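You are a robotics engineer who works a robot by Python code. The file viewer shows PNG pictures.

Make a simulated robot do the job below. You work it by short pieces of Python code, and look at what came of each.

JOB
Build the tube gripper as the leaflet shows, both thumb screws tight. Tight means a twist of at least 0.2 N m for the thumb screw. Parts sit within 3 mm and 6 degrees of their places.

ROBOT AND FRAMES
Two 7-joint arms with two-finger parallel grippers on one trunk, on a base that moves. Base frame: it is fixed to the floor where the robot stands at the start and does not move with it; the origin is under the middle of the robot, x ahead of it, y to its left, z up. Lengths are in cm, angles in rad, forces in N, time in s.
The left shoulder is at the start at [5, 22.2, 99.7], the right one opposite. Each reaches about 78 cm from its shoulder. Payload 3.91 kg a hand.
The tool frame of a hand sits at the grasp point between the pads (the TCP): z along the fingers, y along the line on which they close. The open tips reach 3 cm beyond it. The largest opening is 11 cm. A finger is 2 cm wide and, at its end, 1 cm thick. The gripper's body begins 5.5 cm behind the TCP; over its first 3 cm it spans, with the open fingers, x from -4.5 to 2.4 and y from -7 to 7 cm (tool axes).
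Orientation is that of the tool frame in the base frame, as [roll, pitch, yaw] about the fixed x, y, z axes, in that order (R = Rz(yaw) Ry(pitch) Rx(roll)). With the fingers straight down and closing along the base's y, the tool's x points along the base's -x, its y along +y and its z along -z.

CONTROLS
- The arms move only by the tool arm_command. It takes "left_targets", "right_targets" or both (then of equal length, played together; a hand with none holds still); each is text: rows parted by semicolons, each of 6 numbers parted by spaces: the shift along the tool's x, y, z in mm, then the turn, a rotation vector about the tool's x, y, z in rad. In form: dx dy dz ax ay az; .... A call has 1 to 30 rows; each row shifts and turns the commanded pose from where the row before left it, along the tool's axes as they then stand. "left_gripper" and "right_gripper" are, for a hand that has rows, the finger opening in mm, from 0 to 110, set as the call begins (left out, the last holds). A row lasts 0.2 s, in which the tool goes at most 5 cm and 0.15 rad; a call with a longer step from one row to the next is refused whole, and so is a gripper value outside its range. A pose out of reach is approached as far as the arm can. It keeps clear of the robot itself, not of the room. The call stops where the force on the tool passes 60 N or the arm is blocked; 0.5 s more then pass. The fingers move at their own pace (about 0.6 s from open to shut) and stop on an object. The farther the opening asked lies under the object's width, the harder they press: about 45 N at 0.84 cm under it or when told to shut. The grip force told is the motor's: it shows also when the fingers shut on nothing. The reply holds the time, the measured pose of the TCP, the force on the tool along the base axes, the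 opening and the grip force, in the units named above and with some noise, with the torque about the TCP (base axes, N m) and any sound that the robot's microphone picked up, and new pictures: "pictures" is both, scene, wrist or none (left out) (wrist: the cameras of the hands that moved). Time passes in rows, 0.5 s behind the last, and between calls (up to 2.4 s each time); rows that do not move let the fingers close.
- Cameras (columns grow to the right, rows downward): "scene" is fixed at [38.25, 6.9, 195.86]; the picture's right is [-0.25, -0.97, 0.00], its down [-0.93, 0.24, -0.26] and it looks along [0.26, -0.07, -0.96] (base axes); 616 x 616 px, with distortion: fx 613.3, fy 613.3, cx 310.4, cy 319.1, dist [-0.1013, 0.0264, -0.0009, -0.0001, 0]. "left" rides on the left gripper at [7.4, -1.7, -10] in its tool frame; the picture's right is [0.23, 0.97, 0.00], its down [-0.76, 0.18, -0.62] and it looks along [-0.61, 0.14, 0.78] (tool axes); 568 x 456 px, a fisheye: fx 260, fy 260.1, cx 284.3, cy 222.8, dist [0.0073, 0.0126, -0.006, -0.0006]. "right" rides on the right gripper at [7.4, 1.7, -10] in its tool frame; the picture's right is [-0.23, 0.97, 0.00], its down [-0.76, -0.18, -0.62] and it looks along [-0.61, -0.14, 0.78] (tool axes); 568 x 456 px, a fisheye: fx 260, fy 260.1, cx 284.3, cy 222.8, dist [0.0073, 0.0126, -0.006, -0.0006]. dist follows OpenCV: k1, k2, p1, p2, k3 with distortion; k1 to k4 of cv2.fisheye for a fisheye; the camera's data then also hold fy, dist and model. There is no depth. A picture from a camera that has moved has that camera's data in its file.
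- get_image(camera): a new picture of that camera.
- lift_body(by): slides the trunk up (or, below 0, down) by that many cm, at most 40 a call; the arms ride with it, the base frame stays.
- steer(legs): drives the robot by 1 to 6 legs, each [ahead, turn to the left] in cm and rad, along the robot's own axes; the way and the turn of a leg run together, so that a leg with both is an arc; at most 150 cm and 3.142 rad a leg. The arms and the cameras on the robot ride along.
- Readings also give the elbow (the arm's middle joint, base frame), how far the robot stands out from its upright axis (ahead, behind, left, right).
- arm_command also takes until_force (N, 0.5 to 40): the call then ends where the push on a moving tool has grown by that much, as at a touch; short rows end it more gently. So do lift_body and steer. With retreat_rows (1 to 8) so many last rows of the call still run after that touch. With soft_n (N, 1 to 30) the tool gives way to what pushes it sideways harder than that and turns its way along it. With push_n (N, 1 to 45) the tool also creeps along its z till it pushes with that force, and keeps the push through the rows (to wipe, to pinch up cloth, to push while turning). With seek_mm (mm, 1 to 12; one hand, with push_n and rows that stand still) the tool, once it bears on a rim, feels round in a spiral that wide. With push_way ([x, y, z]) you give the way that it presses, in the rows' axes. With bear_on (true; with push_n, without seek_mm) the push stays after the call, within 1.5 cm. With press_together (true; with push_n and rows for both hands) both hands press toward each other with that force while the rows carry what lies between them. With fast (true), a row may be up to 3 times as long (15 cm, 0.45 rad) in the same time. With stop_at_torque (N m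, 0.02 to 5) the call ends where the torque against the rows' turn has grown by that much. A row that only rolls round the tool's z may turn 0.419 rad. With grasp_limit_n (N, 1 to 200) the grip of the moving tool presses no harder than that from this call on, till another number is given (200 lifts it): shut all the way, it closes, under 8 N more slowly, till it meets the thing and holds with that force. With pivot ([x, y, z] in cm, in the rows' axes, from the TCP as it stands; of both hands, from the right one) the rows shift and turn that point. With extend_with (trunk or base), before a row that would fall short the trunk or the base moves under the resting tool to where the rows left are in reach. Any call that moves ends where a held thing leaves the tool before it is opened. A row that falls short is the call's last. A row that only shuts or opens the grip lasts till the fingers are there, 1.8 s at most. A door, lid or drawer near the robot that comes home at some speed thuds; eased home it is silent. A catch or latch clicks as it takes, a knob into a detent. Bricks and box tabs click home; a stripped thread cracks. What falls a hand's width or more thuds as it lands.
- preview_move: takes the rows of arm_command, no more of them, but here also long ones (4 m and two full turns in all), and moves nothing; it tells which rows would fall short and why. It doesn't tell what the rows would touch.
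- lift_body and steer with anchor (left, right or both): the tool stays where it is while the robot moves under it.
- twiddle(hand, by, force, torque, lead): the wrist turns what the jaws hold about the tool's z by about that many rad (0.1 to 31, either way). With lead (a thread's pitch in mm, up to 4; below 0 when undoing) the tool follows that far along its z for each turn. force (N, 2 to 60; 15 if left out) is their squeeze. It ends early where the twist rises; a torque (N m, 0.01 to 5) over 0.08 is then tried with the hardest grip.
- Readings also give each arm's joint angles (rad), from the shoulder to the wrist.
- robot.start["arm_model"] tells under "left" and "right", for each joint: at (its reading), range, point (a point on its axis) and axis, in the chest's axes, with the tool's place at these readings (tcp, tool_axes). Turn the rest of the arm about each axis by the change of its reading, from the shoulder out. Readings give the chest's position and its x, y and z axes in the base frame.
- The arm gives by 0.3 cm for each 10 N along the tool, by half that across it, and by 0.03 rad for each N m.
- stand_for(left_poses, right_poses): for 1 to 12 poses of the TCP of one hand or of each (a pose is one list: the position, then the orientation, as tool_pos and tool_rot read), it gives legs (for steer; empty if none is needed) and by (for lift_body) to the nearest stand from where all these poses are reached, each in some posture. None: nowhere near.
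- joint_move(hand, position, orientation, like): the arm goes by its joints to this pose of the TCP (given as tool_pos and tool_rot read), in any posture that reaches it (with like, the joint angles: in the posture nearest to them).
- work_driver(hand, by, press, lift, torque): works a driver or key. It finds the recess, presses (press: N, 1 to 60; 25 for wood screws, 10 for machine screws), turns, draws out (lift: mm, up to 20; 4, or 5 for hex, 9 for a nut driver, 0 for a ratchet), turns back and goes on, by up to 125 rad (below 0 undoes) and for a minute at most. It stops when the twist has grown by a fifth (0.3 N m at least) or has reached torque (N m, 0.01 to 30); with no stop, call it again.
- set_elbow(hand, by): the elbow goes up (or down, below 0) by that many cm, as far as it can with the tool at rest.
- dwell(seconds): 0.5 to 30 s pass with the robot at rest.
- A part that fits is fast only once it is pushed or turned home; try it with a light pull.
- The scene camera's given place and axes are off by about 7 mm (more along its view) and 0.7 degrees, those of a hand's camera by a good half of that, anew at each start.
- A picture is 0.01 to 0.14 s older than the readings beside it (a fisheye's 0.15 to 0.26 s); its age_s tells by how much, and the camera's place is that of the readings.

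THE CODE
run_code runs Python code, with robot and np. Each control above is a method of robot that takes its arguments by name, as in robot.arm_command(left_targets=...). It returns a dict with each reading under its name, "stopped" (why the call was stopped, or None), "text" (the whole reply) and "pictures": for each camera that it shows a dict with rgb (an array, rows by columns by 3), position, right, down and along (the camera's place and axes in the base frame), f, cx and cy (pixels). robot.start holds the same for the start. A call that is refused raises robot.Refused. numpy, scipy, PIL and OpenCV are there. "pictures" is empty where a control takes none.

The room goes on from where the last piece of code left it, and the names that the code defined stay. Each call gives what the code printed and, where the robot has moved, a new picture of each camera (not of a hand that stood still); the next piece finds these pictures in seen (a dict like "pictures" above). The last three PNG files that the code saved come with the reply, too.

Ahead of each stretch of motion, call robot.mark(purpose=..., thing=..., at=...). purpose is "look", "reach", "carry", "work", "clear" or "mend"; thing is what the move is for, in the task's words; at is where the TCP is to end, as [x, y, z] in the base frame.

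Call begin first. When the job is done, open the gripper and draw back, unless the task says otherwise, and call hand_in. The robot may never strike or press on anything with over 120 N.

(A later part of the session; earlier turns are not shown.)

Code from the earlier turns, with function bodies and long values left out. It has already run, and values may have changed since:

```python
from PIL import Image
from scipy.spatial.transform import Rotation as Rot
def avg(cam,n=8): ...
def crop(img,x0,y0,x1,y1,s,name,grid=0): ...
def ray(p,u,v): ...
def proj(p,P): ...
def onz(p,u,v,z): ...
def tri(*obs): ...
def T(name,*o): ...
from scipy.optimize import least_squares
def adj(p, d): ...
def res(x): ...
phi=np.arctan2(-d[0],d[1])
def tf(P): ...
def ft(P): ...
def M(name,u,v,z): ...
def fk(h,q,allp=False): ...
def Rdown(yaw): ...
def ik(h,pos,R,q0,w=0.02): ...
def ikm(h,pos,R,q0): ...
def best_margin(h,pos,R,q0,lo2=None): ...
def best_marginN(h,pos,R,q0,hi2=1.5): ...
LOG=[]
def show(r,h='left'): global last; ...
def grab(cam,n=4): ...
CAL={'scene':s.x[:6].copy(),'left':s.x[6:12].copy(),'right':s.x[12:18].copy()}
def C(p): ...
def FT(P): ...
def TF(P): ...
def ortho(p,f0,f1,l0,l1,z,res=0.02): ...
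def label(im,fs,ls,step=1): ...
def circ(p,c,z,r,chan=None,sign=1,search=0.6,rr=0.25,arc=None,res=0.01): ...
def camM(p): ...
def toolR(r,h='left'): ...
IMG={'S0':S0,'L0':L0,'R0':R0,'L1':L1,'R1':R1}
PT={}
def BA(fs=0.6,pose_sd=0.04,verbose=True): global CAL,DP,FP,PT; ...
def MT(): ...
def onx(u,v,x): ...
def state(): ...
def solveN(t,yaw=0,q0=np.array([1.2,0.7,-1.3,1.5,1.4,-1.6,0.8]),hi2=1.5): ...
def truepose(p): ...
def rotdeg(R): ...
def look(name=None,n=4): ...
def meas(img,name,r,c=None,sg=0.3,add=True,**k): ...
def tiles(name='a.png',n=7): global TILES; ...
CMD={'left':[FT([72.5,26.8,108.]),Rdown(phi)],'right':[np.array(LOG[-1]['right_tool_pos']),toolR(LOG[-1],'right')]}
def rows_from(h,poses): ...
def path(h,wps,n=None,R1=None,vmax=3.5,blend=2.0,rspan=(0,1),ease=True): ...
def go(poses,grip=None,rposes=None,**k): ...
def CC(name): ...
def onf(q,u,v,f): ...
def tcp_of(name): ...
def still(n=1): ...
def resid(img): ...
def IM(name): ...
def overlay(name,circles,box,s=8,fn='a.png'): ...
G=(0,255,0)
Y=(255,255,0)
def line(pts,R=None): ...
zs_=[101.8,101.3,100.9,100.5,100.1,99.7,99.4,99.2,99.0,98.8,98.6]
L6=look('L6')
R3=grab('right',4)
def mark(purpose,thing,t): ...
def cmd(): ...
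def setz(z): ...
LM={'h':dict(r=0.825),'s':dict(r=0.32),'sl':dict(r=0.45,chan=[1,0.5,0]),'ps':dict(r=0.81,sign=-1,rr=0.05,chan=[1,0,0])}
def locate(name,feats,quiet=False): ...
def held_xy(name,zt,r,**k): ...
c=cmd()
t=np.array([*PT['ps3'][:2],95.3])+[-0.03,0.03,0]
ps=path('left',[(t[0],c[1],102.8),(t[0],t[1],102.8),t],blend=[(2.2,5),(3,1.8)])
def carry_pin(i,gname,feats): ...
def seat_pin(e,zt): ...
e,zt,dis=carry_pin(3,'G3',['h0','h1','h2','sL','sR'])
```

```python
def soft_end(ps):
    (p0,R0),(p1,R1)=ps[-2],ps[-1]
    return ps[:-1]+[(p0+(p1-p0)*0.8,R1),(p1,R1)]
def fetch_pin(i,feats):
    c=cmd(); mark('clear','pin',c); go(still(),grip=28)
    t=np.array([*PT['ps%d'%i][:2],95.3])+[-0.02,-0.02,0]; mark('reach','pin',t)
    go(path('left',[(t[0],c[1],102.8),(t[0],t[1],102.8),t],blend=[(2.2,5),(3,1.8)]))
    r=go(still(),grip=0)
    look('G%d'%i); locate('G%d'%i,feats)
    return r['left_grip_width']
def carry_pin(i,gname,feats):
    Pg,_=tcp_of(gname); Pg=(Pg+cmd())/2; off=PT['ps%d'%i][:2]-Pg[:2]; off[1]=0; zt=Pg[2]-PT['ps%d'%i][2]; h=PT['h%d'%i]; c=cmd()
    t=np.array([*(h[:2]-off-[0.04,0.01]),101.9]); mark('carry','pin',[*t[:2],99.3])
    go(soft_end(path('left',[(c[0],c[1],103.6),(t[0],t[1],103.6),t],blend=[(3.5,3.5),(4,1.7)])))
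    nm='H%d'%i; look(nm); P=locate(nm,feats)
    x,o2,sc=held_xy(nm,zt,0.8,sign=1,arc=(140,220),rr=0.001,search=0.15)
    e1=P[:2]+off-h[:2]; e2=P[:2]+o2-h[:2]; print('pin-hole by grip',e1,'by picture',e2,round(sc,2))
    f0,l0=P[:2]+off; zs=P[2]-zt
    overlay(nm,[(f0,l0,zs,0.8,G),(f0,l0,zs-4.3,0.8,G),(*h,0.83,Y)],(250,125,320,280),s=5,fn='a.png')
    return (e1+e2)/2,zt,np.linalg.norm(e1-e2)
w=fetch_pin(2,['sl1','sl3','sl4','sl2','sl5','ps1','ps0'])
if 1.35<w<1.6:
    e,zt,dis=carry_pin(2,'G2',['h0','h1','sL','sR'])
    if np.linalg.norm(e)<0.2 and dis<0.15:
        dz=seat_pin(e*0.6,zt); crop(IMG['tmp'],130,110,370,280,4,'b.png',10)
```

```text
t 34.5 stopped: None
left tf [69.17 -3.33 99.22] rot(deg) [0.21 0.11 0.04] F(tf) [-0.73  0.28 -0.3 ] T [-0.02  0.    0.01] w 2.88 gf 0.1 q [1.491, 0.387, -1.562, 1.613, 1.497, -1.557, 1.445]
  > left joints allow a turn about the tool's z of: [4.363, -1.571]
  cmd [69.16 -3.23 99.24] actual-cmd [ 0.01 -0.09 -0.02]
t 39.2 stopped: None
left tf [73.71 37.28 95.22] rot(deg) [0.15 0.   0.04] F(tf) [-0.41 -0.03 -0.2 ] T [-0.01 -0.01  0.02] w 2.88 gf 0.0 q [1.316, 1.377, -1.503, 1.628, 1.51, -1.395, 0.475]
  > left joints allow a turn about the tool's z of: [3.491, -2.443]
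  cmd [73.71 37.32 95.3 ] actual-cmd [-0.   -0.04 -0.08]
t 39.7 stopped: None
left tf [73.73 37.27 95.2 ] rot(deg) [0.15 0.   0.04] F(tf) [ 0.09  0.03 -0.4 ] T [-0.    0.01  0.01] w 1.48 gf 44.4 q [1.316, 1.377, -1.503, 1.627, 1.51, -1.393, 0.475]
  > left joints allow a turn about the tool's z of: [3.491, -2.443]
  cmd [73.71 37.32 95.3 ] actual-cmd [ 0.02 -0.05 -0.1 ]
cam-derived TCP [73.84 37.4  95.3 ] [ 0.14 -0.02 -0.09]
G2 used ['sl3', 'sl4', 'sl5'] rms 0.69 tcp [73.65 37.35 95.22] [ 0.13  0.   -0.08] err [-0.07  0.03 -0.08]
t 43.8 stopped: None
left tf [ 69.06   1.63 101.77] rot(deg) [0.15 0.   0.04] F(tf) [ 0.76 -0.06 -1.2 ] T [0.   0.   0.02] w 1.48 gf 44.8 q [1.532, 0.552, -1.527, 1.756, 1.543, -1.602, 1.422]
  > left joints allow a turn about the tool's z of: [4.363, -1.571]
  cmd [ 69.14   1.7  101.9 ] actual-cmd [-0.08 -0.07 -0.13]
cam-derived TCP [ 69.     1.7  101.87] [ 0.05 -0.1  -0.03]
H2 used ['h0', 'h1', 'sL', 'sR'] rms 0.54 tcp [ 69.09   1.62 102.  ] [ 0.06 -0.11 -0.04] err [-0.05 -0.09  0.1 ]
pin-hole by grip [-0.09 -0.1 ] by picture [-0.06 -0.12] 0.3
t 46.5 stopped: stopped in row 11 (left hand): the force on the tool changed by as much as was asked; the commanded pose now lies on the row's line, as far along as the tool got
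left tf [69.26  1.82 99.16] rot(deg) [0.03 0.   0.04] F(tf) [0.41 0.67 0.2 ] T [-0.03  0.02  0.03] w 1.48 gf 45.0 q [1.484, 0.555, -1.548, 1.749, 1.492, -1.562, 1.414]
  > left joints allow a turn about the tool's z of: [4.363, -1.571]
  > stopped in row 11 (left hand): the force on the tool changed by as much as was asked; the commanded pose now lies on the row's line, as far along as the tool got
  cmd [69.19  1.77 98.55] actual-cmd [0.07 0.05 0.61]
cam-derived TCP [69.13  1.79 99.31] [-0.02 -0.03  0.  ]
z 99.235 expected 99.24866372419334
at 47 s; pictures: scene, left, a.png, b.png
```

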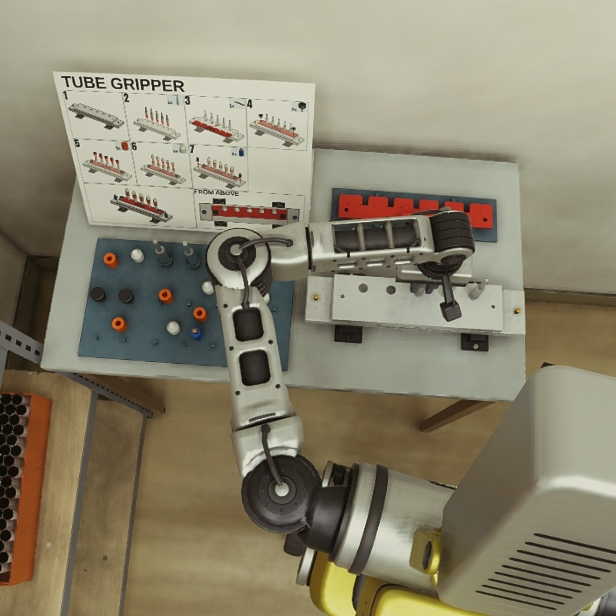

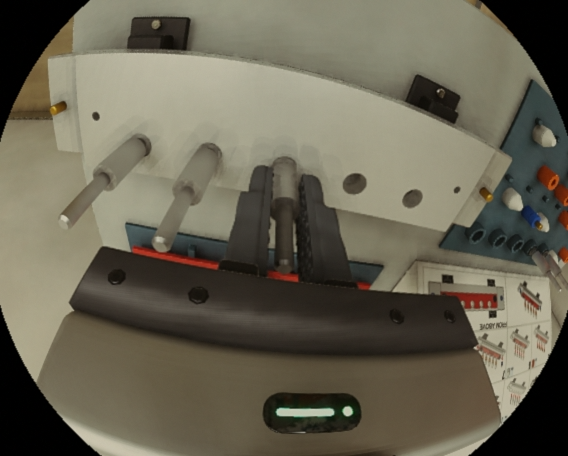

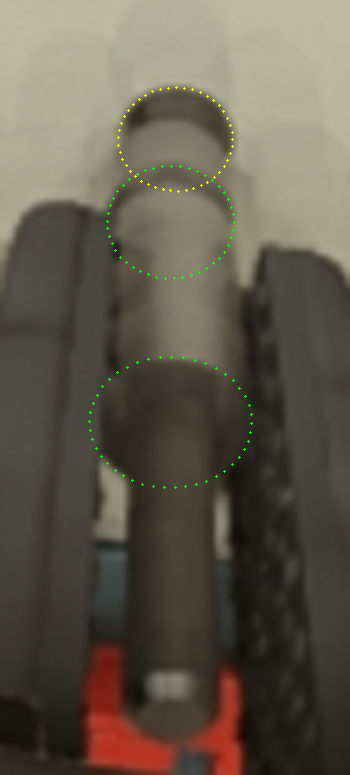

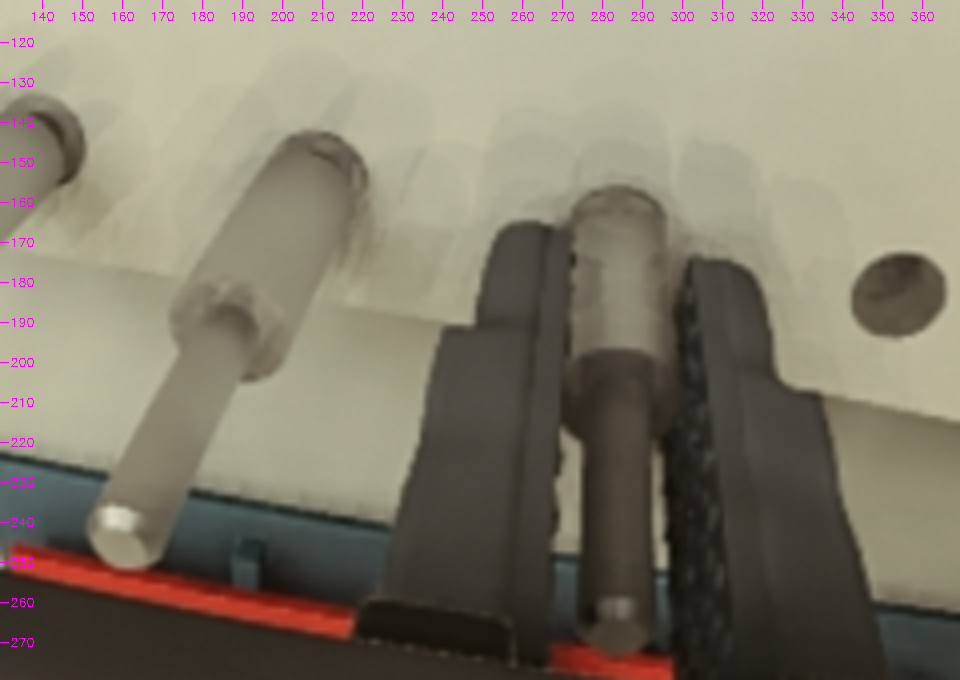

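```python
_go=go
def go(poses,grip=None,check=True,**k):
    if check and len(poses)>3 and not k:
        pv=robot.preview_move(left_targets=rows_from('left',poses))['text']
        if 'every row is in reach' not in pv: raise RuntimeError(pv)
    return _go(poses,grip,**k)
def show(r,h='left'):
    global last
    last=r; LOG.append({k:v for k,v in r.items() if k!='pictures'})
    print('t',r.get('time_s'),h,'tf',tf(np.array(r[h+'_tool_pos'])),'rot',rotdeg(toolR(r,h)),'F',tf(r[h+'_contact_force']),'T',np.round(tf(r[h+'_wrist_torque']),3),'w',r[h+'_grip_width'],'gf',r[h+'_gripper_force'],'q',np.round(r[h+'_joint angles'],2))
    known=('time_s','left_','right_','trunk travel','robot x','stands out','chest ','left joints allow','right joints allow')
    for ln in r['text'].split('\n'):
        if not ln.startswith(known): print('  >',ln)
for i,f1,f2 in ((1,['sl3','sl4','sl2','sl5','ps0'],['h0','sL','sR']),(0,['sl1','sl3','sl4','sl2','sl5'],['sL','sR','sl1','sl3'])):
    w=fetch_pin(i,f1)
    assert 1.35<w<1.6
    e,zt,dis=carry_pin(i,'G%d'%i,f2)
    assert np.linalg.norm(e)<0.22 and dis<0.15
    dz=seat_pin(e*0.6,zt); crop(IMG['tmp'],40,90,400,290,3,'b.png',20)
    assert abs(dz)<0.2
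```

```text
t 47.1 left tf [69.26  1.83 99.16] rot [0.03 0.   0.04] F [-0.63 -0.   -0.2 ] T [ 0.03 -0.02  0.  ] w 2.88 gf 0.0 q [ 1.48  0.56 -1.55  1.75  1.49 -1.56  1.41]
  cmd [69.19  1.77 99.23] actual-cmd [ 0.07  0.06 -0.08]
t 51.8 left tf [73.63 42.5  95.35] rot [ 0.03 -0.11 -0.02] F [-0.51  0.57 -0.2 ] T [-0.02 -0.03  0.  ] w 2.88 gf 0.0 q [ 1.3   1.43 -1.5   1.52  1.54 -1.38  0.31]
  cmd [73.7  42.52 95.3 ] actual-cmd [-0.08 -0.02  0.05]
t 52.3 left tf [73.64 42.5  95.34] rot [ 0.03 -0.11 -0.02] F [ 0.63  0.64 -0.8 ] T [-0.01 -0.01  0.04] w 1.44 gf 44.6 q [ 1.3   1.43 -1.5   1.52  1.54 -1.38  0.31]
  cmd [73.7  42.52 95.3 ] actual-cmd [-0.07 -0.02  0.04]
cam-derived TCP [73.69 42.57 95.26] [-0.02 -0.07 -0.  ]
G1 used ['sl4', 'sl5'] rms 0.43 tcp [73.6  42.63 95.29] [-0.01 -0.06  0.02] err [-0.11  0.11 -0.01]
t 56.4 left tf [ 69.16   6.58 101.61] rot [0.15 0.   0.04] F [ 0.25  0.19 -0.7 ] T [ 0.04  0.02 -0.01] w 1.44 gf 45.0 q [ 1.44  0.7  -1.42  1.86  1.5  -1.66  1.36]
  cmd [ 69.13   6.54 101.9 ] actual-cmd [ 0.03  0.04 -0.29]
cam-derived TCP [ 69.19   6.4  101.79] [ 0.09 -0.11 -0.04]
H1 used ['h0', 'sL', 'sR'] rms 0.62 tcp [ 69.13   6.56 101.9 ] [ 0.09 -0.11 -0.04] err [ 0.01  0.02 -0.  ]
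pin-hole by grip [-0.03  0.01] by picture [ 0.04 -0.03] 0.3
t 58.0 left tf [ 69.11   6.54 100.67] rot [ 0.15  0.34 -0.14] F [-2.25  1.03 -1.  ] T [-0.02  0.14  0.01] w 1.44 gf 45.1 q [ 1.42  0.7  -1.43  1.85  1.48 -1.64  1.35]
  > stopped in row 6 (left hand): the force on the tool changed by as much as was asked; the commanded pose now lies on the row's line, as far along as the tool got
  cmd [69.12  6.54 98.58] actual-cmd [-0.01 -0.    2.09]
cam-derived TCP [ 69.21   6.51 100.57] [ 0.06  0.18 -0.08]
z 100.63 expected 99.28407515955446
Traceback (most recent call last):
  File "code33", line 21, in <module>
    assert abs(dz)<0.2
           ^^^^^^^^^^^
AssertionError
at 58 s; pictures: scene, left, a.png, b.png
```

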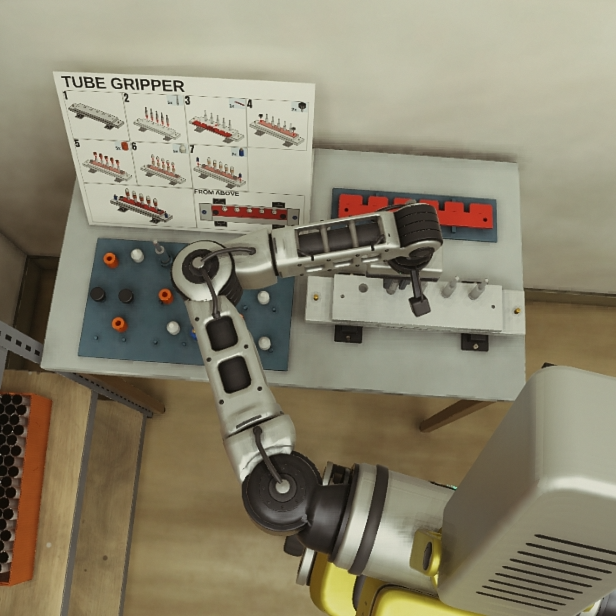

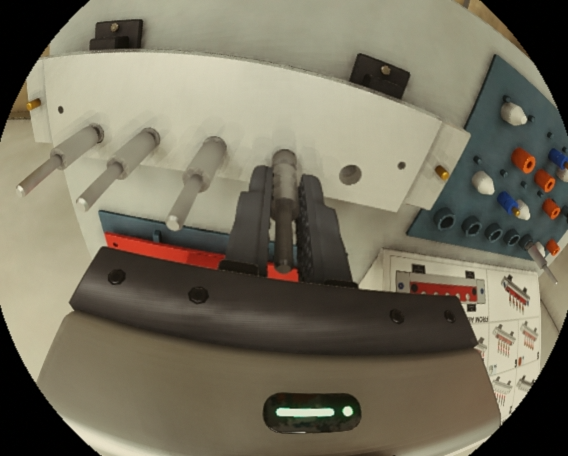

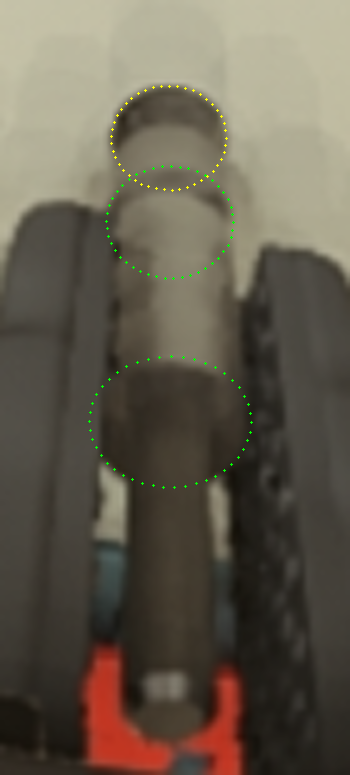

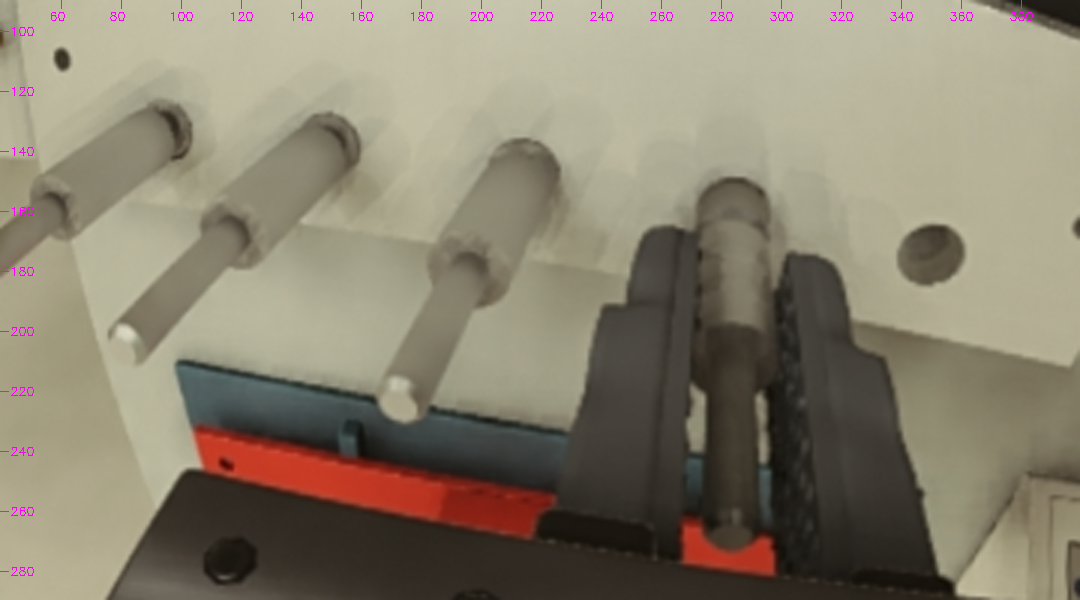

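```python
t=cmd()+[-0.14,0.02,0]; zseat=99.28
r=go(line([(t[0],t[1],z) for z in zseat+np.array([1.3,1.0,0.7,0.35,0.1,-0.1,-0.25,-0.4,-0.55,-0.7])]),until_force=10)
p=look('tmp'); z=(r['left_tool_pos'][2]+p['position'][2]-10)/2; setz(z); print(z)
crop(IMG['tmp'],140,110,380,290,4,'b.png',20);
```

```text
t 60.6 left tf [69.08  6.55 99.46] rot [ 0.09 -0.17 -0.14] F [-0.45  0.69 -0.2 ] T [ 0.07 -0.03 -0.02] w 1.44 gf 45.2 q [ 1.39  0.7  -1.44  1.85  1.44 -1.62  1.35]
  > stopped in row 10 (left hand): the force on the tool changed by as much as was asked; the commanded pose now lies on the row's line, as far along as the tool got
  cmd [68.98  6.56 98.58] actual-cmd [ 0.1  -0.01  0.88]
cam-derived TCP [69.23  6.68 99.33] [ 0.18 -0.17 -0.14]
99.38
at 61 s; pictures: scene, left, b.png
```

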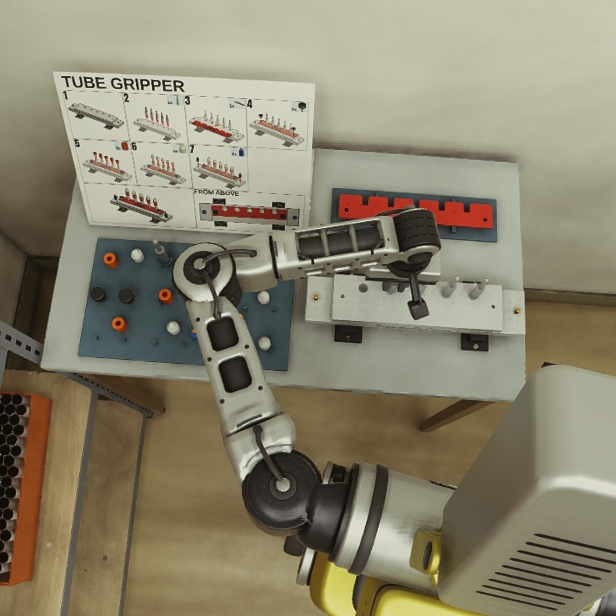

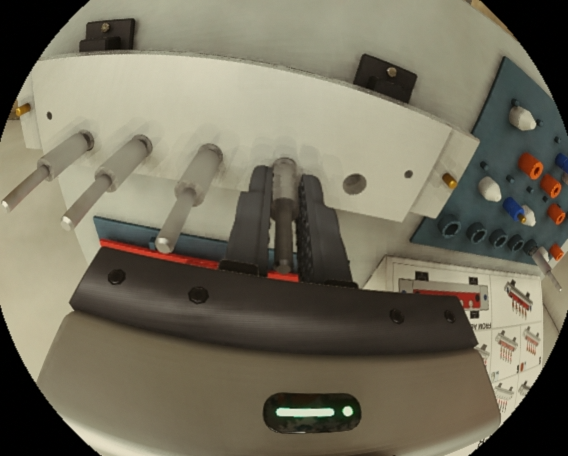

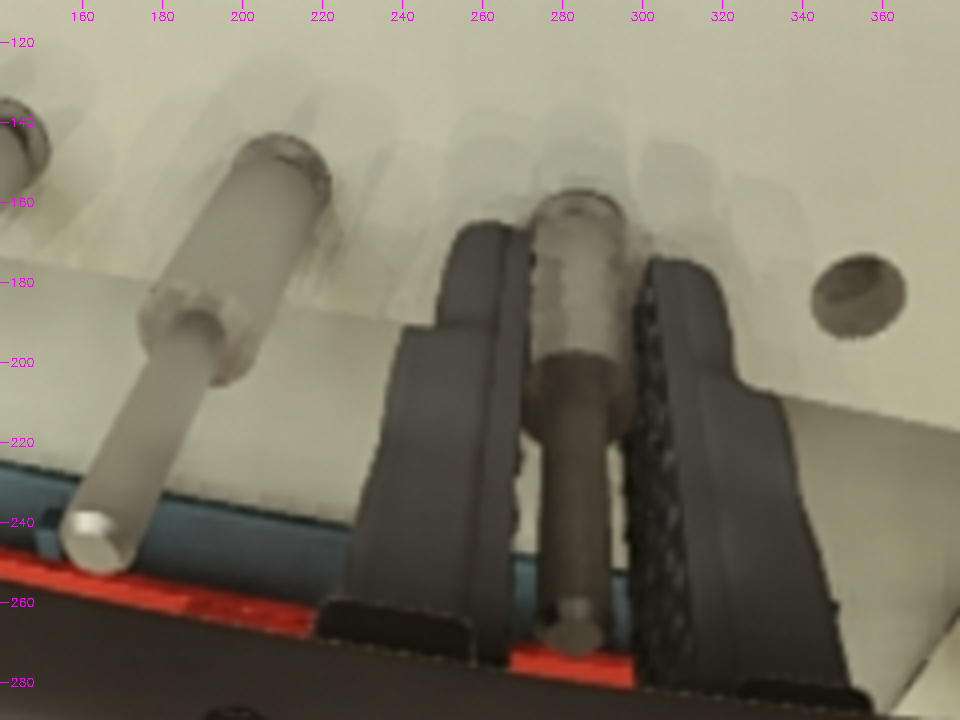

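```python
w=fetch_pin(0,['sl1','sl3','sl4','sl2','sl5'])
assert 1.35<w<1.6
e,zt,dis=carry_pin(0,'G0',['sL','sR','sl1','sl3'])
crop(IMG['H0'],260,130,310,210,10,'b.png',10);
```

```text
t 61.2 left tf [69.18  6.65 99.31] rot [ 0.09 -0.17 -0.14] F [ 1.23  0.1  -0.8 ] T [-0.01 -0.   -0.02] w 2.85 gf 0.0 q [ 1.39  0.7  -1.44  1.85  1.44 -1.62  1.35]
  cmd [68.98  6.56 99.38] actual-cmd [ 0.2   0.09 -0.07]
t 65.7 left tf [73.55 47.68 95.23] rot [ 0.09 -0.06 -0.14] F [0.12 0.57 0.1 ] T [ 0.02 -0.   -0.02] w 2.85 gf 0.0 q [ 1.16  1.45 -1.35  1.37  1.56 -1.38  0.13]
  cmd [73.68 47.77 95.3 ] actual-cmd [-0.13 -0.09 -0.07]
t 66.3 left tf [73.56 47.67 95.25] rot [ 0.09 -0.17 -0.14] F [-0.06  0.19  0.9 ] T [-0.02 -0.02  0.01] w 1.48 gf 45.3 q [ 1.16  1.45 -1.35  1.37  1.56 -1.38  0.13]
  cmd [73.68 47.77 95.3 ] actual-cmd [-0.12 -0.09 -0.05]
cam-derived TCP [73.72 47.74 95.27] [ 0.1   0.04 -0.07]
G0 used ['sl4', 'sl5'] rms 0.5 tcp [73.63 47.76 95.21] [ 0.1   0.05 -0.03] err [-0.05 -0.01 -0.09]
t 70.4 left tf [ 69.23  11.3  101.74] rot [ 0.09 -0.06 -0.14] F [-0.26  1.07 -1.  ] T [-0.02 -0.02 -0.04] w 1.48 gf 45.3 q [ 1.35  0.84 -1.29  1.92  1.47 -1.73  1.27]
  cmd [ 69.16  11.38 101.9 ] actual-cmd [ 0.07 -0.08 -0.16]
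cam-derived TCP [ 69.34  11.33 101.76] [ 0.14 -0.1  -0.07]
H0 used ['sL', 'sl1', 'sl3'] rms 0.55 tcp [ 69.24  11.31 101.86] [ 0.13 -0.09 -0.02] err [ 0.08 -0.07 -0.04]
pin-hole by grip [ 0.04 -0.08] by picture [ 0.16 -0.1 ] 0.34
at 70 s; pictures: scene, left, a.png, b.png
```

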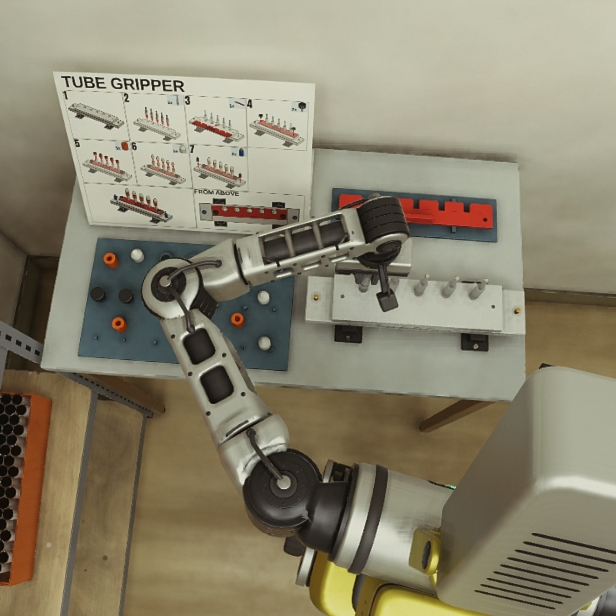

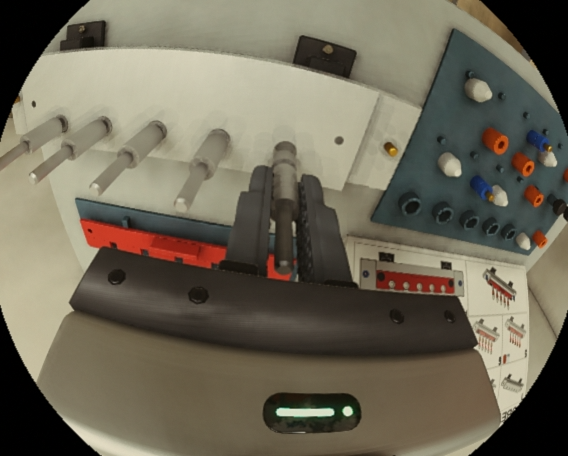

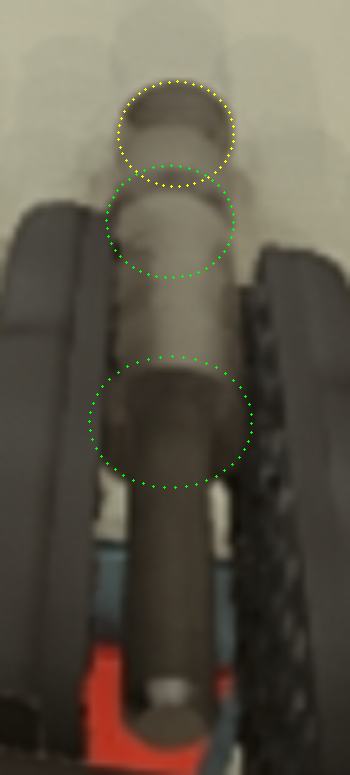

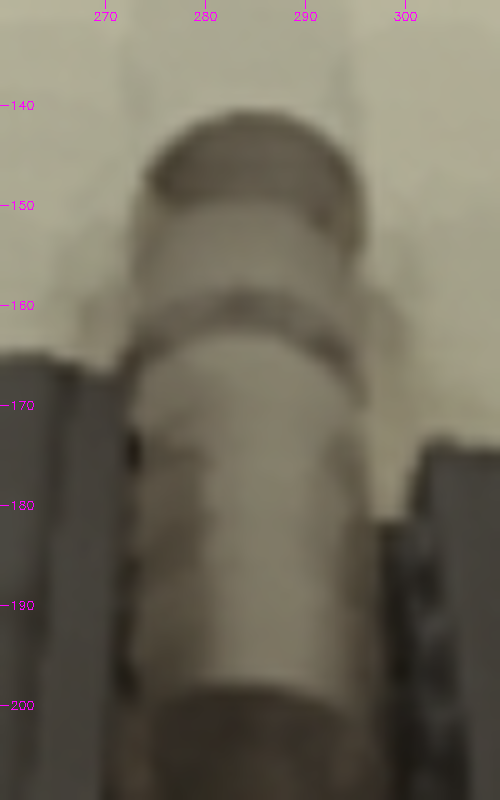

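```python
dz=seat_pin(np.array([0.16,-0.07]),zt); crop(IMG['tmp'],0,90,400,290,3,'b.png',20);
```

```text
t 73.0 left tf [69.02 11.31 99.26] rot [ 0.09 -0.17 -0.14] F [1.11 0.16 1.3 ] T [ 0.02 -0.03  0.03] w 1.48 gf 44.6 q [ 1.3   0.85 -1.31  1.93  1.42 -1.68  1.26]
  > stopped in row 11 (left hand): the force on the tool changed by as much as was asked; the commanded pose now lies on the row's line, as far along as the tool got
  cmd [69.   11.45 98.54] actual-cmd [ 0.02 -0.14  0.72]
cam-derived TCP [69.14 11.45 99.32] [ 0.06 -0.09 -0.08]
z 99.285 expected 99.2439767171957
at 73 s; pictures: scene, left, b.png
```

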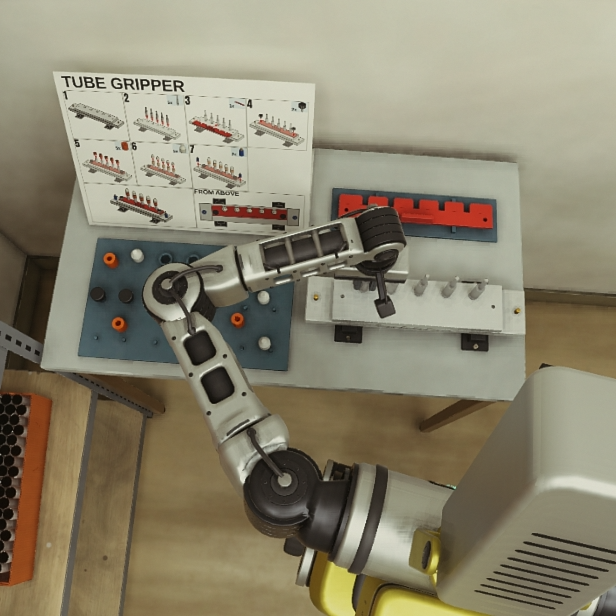

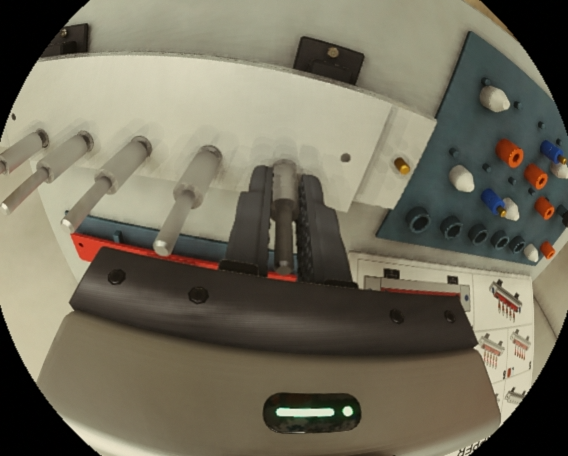

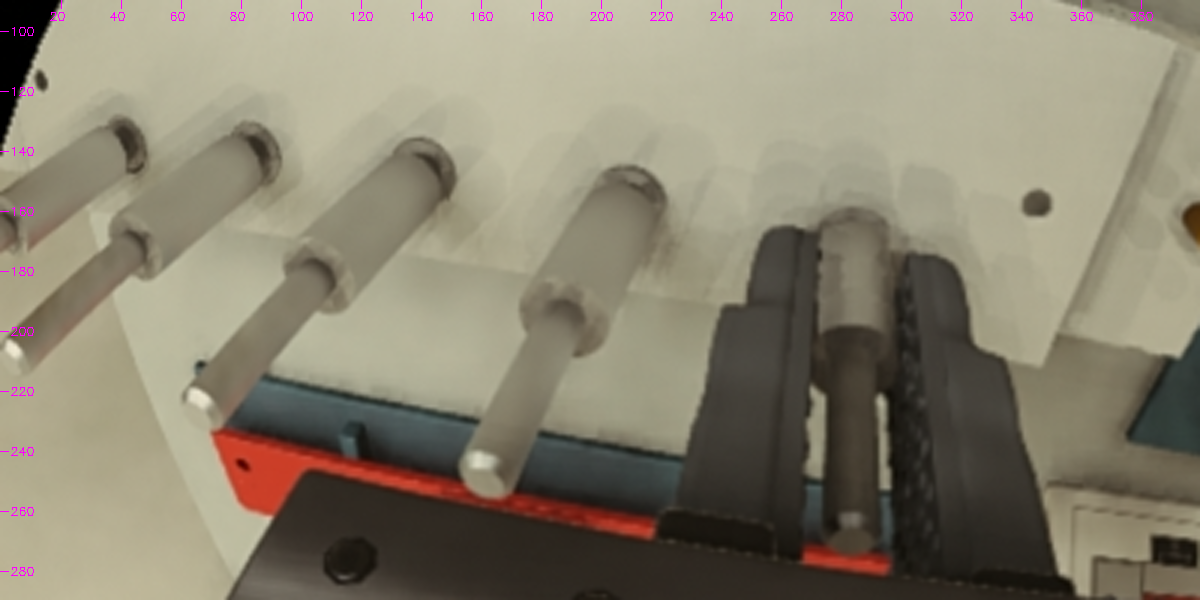

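```python
def O(name,f0,f1,l0,l1,z,res=0.02,step=1): return label(*ortho(IM(name),f0,f1,l0,l1,z,res),step=step)
Image.fromarray(np.vstack([O(n,82,91,-15,18,90.1,0.024) for n in ('S0','L3','H0')])).save('a.png')
a=crop(IMG['L3'],30,175,100,220,12,'b.png',5); b=crop(IMG['H0'],140,225,210,270,12,'b.png',5); c_=crop(IMG['L1'],170,205,240,250,12,'b.png',5); d=crop(IMG['S0'],382,195,452,240,12,'b.png',5)
Image.fromarray(np.vstack([np.hstack([a,b]),np.hstack([c_,d])])).save('b.png')
crop(IMG['R2'],310,160,390,240,12,'c.png',5);
```

```text
at 73 s; pictures: a.png, b.png, c.png
```

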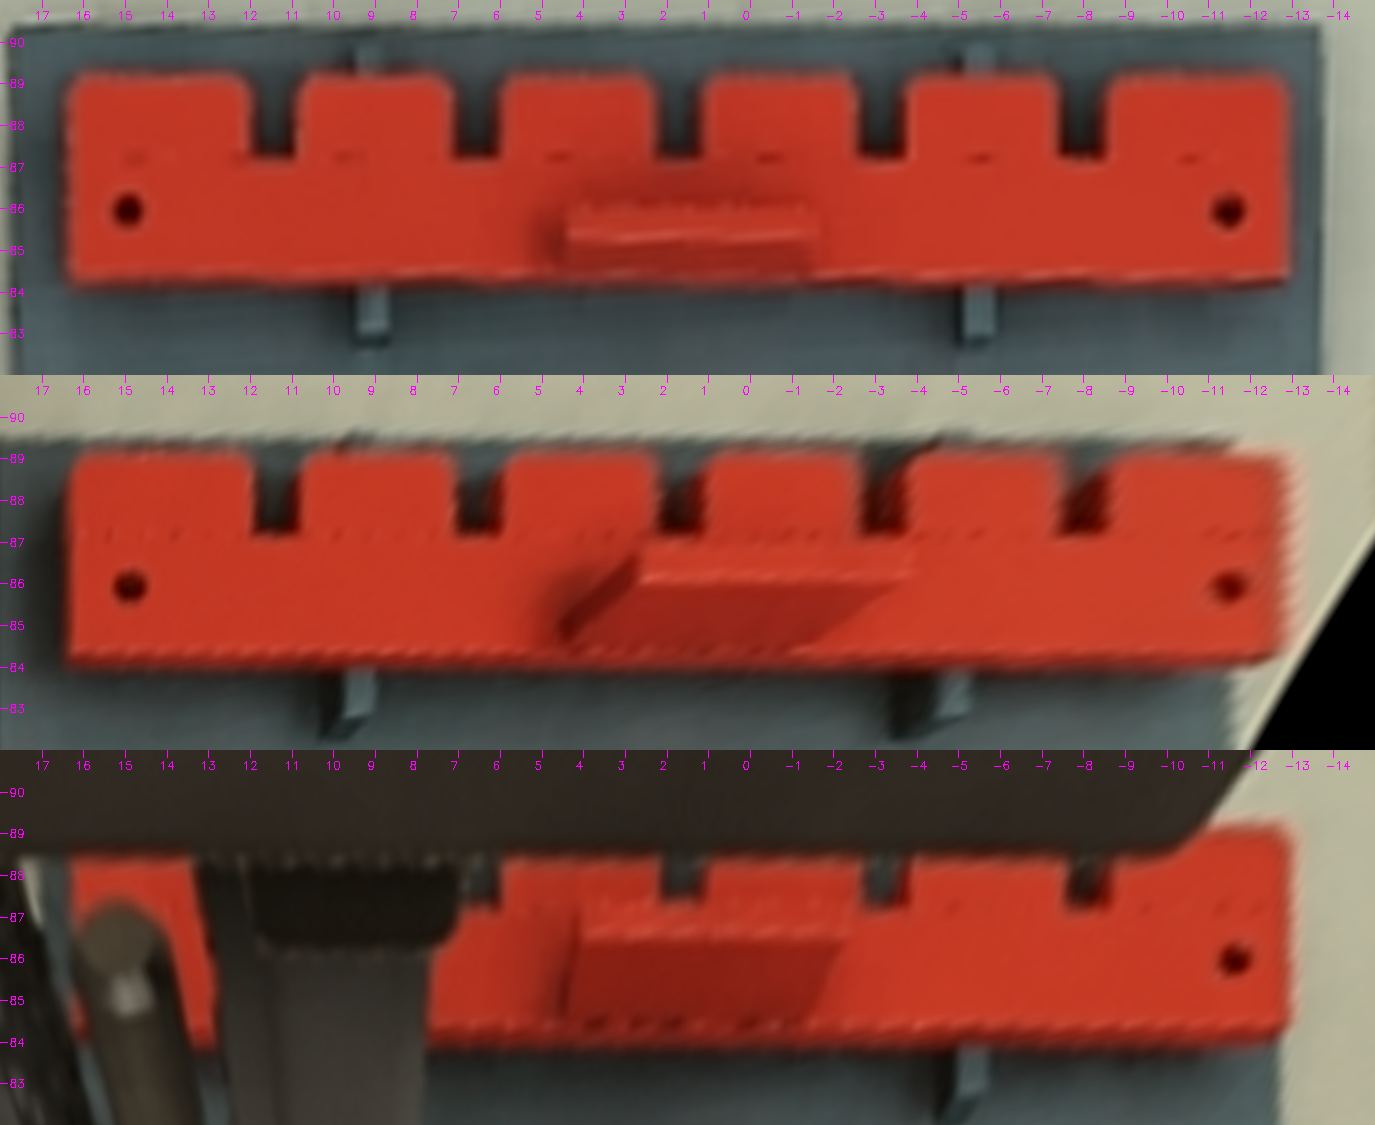

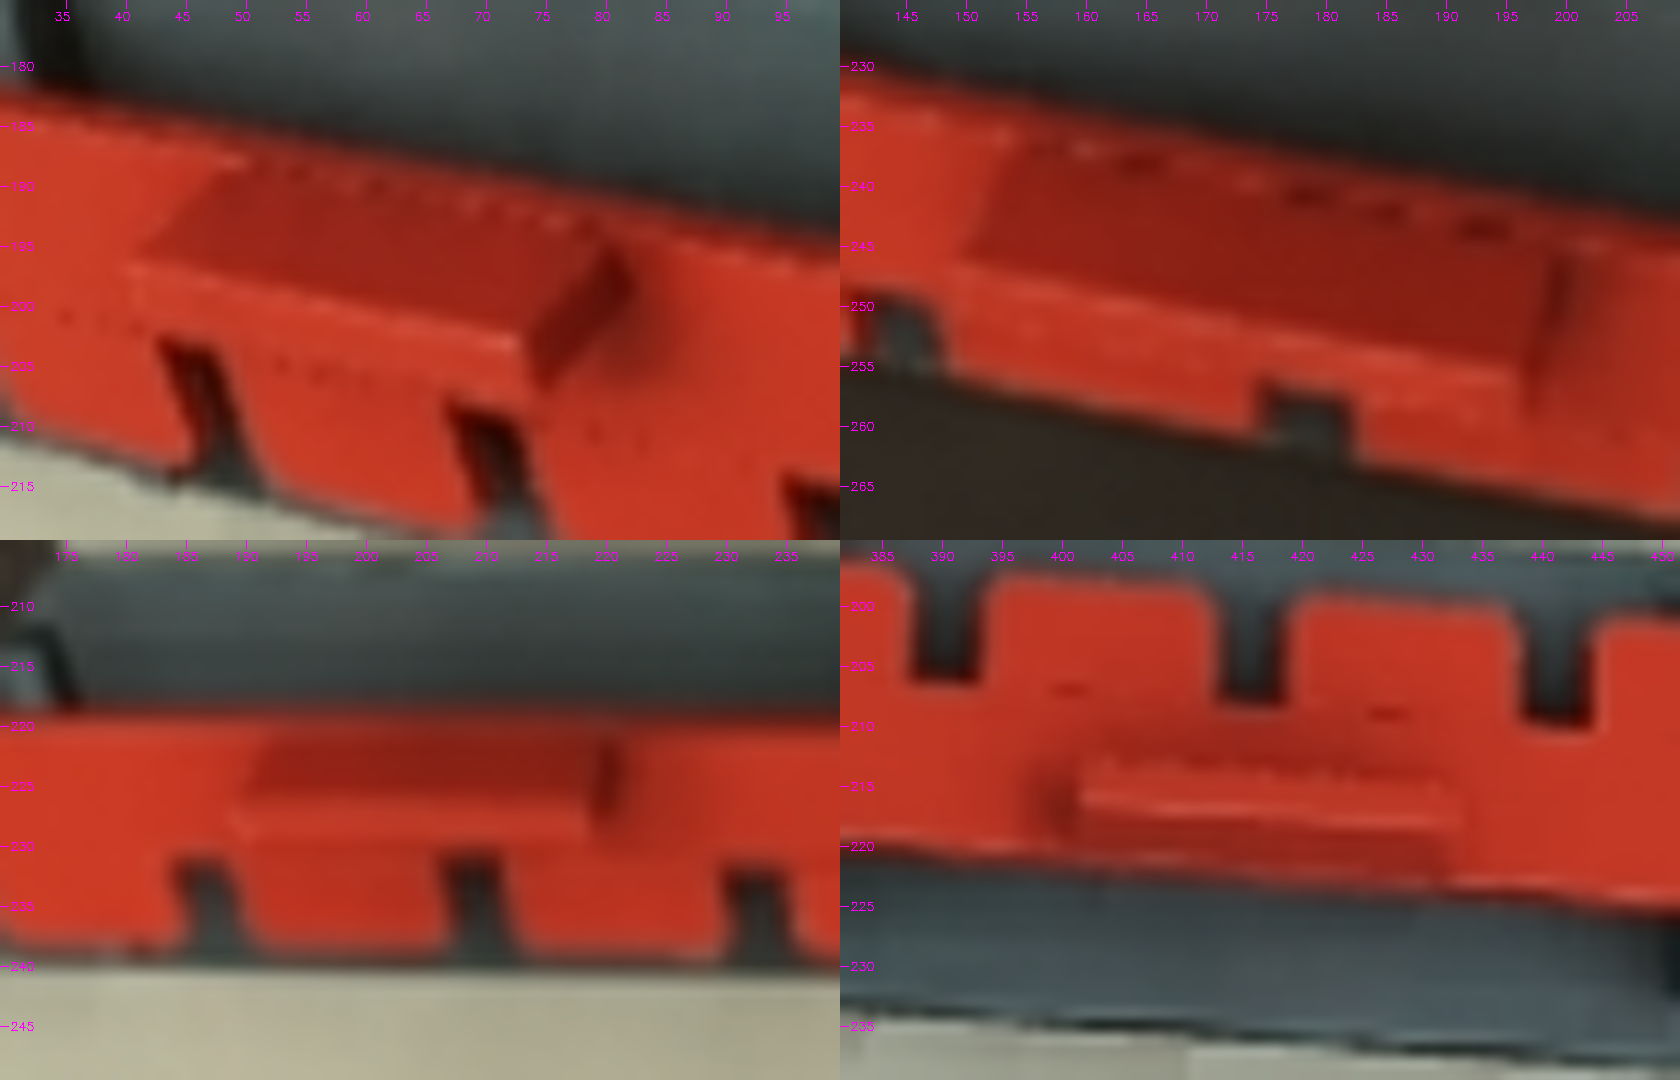

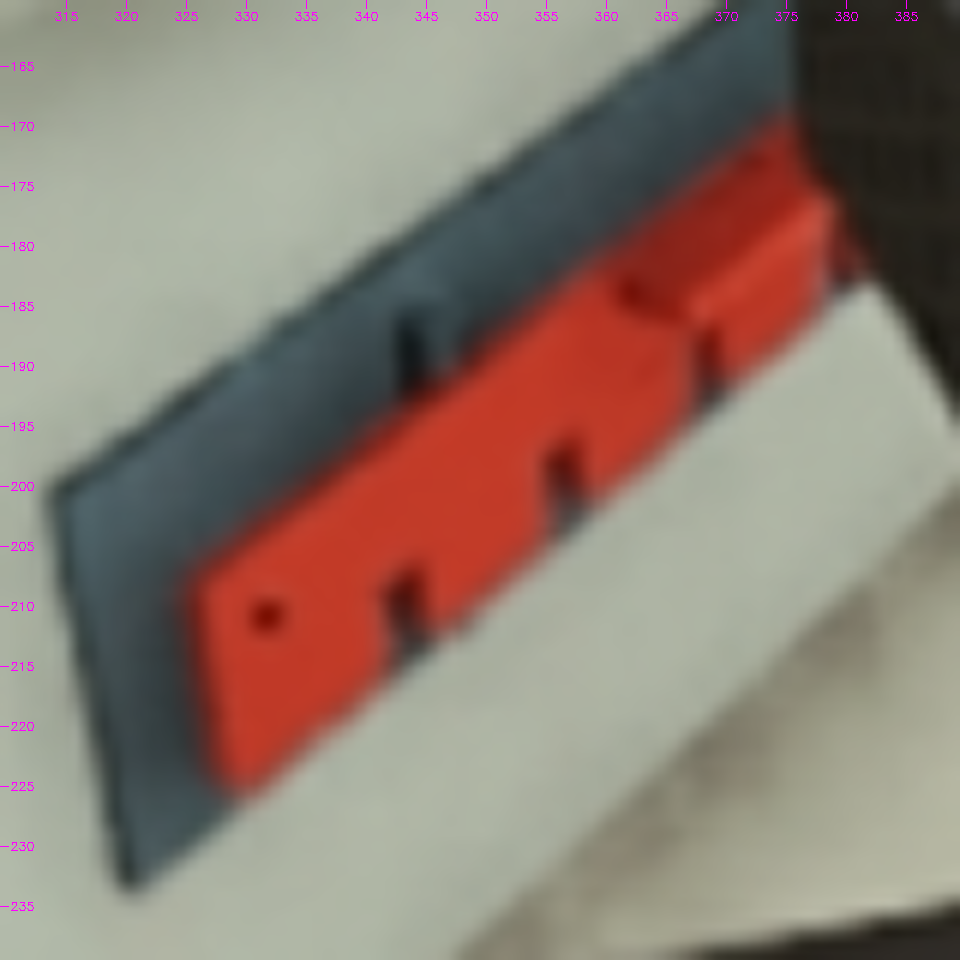

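```python
c=cmd(); mark('clear','pin',c+[3.2,0,0.6]); go(still(),grip=28)
go(path('left',[c+[3.2,0,0.6]],n=3))
t=np.array([84.8,1.70,93.6]); mark('reach','red plate',t)
go(path('left',[(84.8,1.7,98.0),t],blend=[(8,3)]),grip=72)
look('P0'); 
LM['ph']=dict(r=0.34,chan=[1,0,0])
P=locate('P0',['ph','ph0'])
crop(IMG['P0'],60,90,520,280,3,'a.png',20);
```

```text
t 73.6 left tf [68.86 11.36 99.27] rot [ 0.09 -0.17 -0.14] F [ 0.09  0.03 -0.4 ] T [-0.03  0.01  0.02] w 2.87 gf 0.0 q [ 1.3   0.85 -1.31  1.93  1.42 -1.68  1.27]
  cmd [69.   11.45 99.28] actual-cmd [-0.13 -0.1  -0.02]
t 74.6 left tf [72.11 11.36 99.76] rot [ 0.09 -0.06 -0.14] F [0.12 0.57 0.1 ] T [-0.02  0.02  0.03] w 2.87 gf 0.1 q [ 1.32  0.81 -1.3   1.8   1.42 -1.69  1.18]
  cmd [72.2  11.45 99.88] actual-cmd [-0.08 -0.09 -0.12]
t 76.8 left tf [84.71  1.5  93.47] rot [ 0.09 -0.06 -0.14] F [-0.04  0.73 -0.8 ] T [0.   0.02 0.  ] w 7.14 gf 0.2 q [ 1.33  0.23 -1.34  0.82  1.28 -1.54  0.79]
  cmd [84.8  1.7 93.6] actual-cmd [-0.09 -0.2  -0.13]
cam-derived TCP [84.74  1.52 93.39] [ 0.15 -0.12 -0.15]
P0 used ['ph', 'ph0'] rms 1.02 tcp [84.74  1.49 93.71] [ 0.14 -0.13 -0.13] err [-0.06 -0.21  0.11]
at 77 s; pictures: scene, left, a.png
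```

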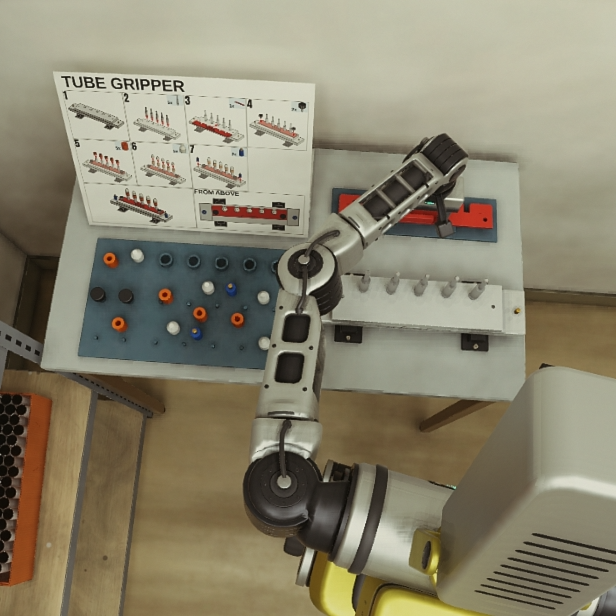

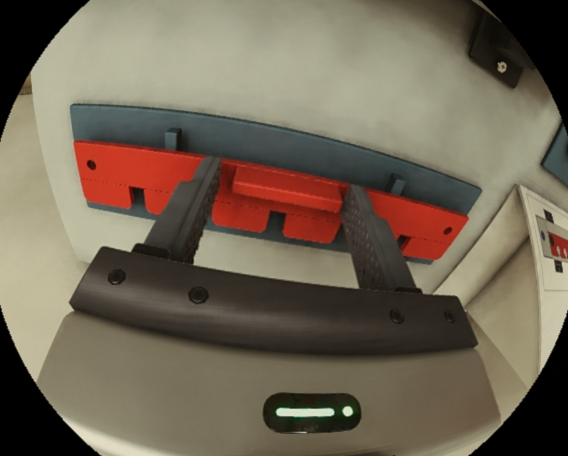

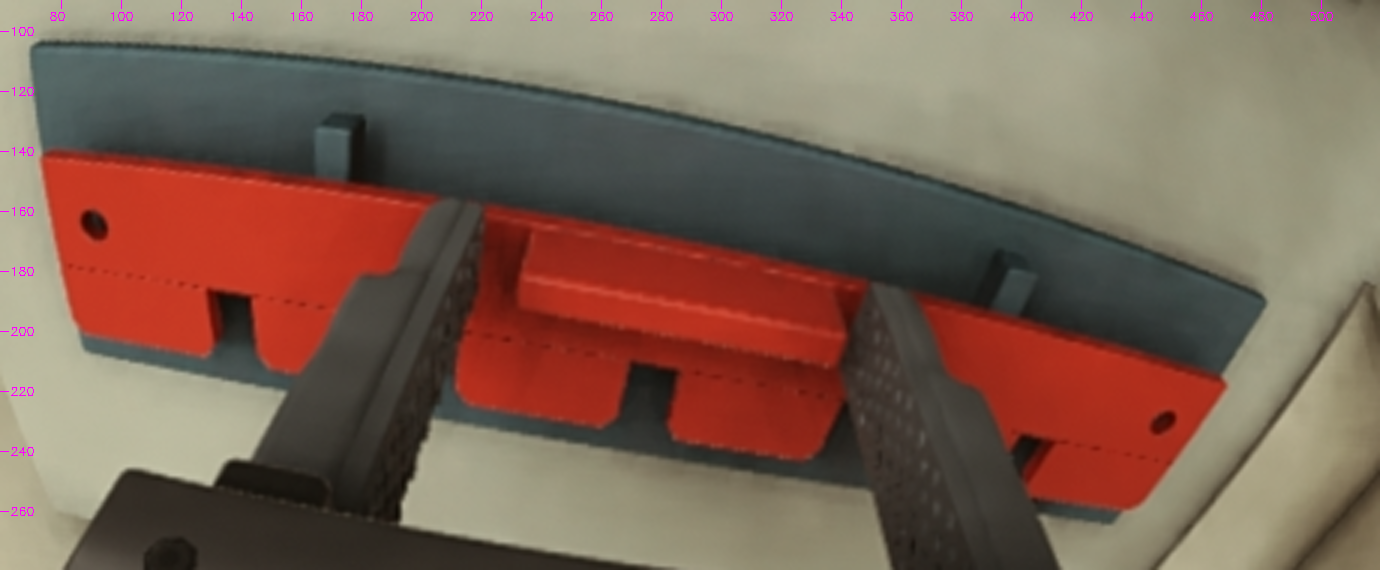

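```python
def resync(P=None,rv=None):
    if P is not None: CMD['left'][0]=FT(P)
    if rv is not None: CMD['left'][1]=Rot.from_euler('z',phi).as_matrix()@Rot.from_rotvec(np.radians(rv)).as_matrix()@np.diag([-1.,1,-1])
resync([84.73,1.5,93.5],[0.11,-0.09,-0.14])
r=go(still(),grip=0)
look('P1'); P1=locate('P1',['ph','ph0'])
assert 5.3<r['left_grip_width']<5.9
t=np.array([63.2,1.69,98.6]); mark('carry','red plate',[63.2,1.69,98.0])
ps=soft_end(path('left',[(84.73,1.5,98),(76,1.6,107.6),(63.2,1.69,107.6),t],blend=[(3,3),(4,4),(2.5,2.5)],vmax=3.0))
r=go(ps)
look('P2'); 
crop(IMG['P2'],20,60,550,290,3,'a.png',20);
R3=grab('right',4); crop(R3,310,70,450,170,9,'b.png',10);
```

```text
t 77.8 left tf [84.71  1.52 93.46] rot [ 0.21 -0.17 -0.14] F [-0.38  0.19 -0.9 ] T [-0.01  0.01 -0.01] w 5.91 gf 44.8 q [ 1.33  0.23 -1.34  0.82  1.28 -1.54  0.79]
  cmd [84.73  1.5  93.5 ] actual-cmd [-0.02  0.02 -0.04]
cam-derived TCP [84.73  1.54 93.39] [ 0.22 -0.15 -0.12]
P1 used ['ph', 'ph0'] rms 0.51 tcp [84.75  1.67 93.44] [ 0.24 -0.15 -0.13] err [ 0.02  0.17 -0.06]
Traceback (most recent call last):
  File "code39", line 8, in <module>
    assert 5.3<r['left_grip_width']<5.9
           ^^^^^^^^^^^^^^^^^^^^^^^^^^^^
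AssertionError
at 78 s; pictures: scene, left
```

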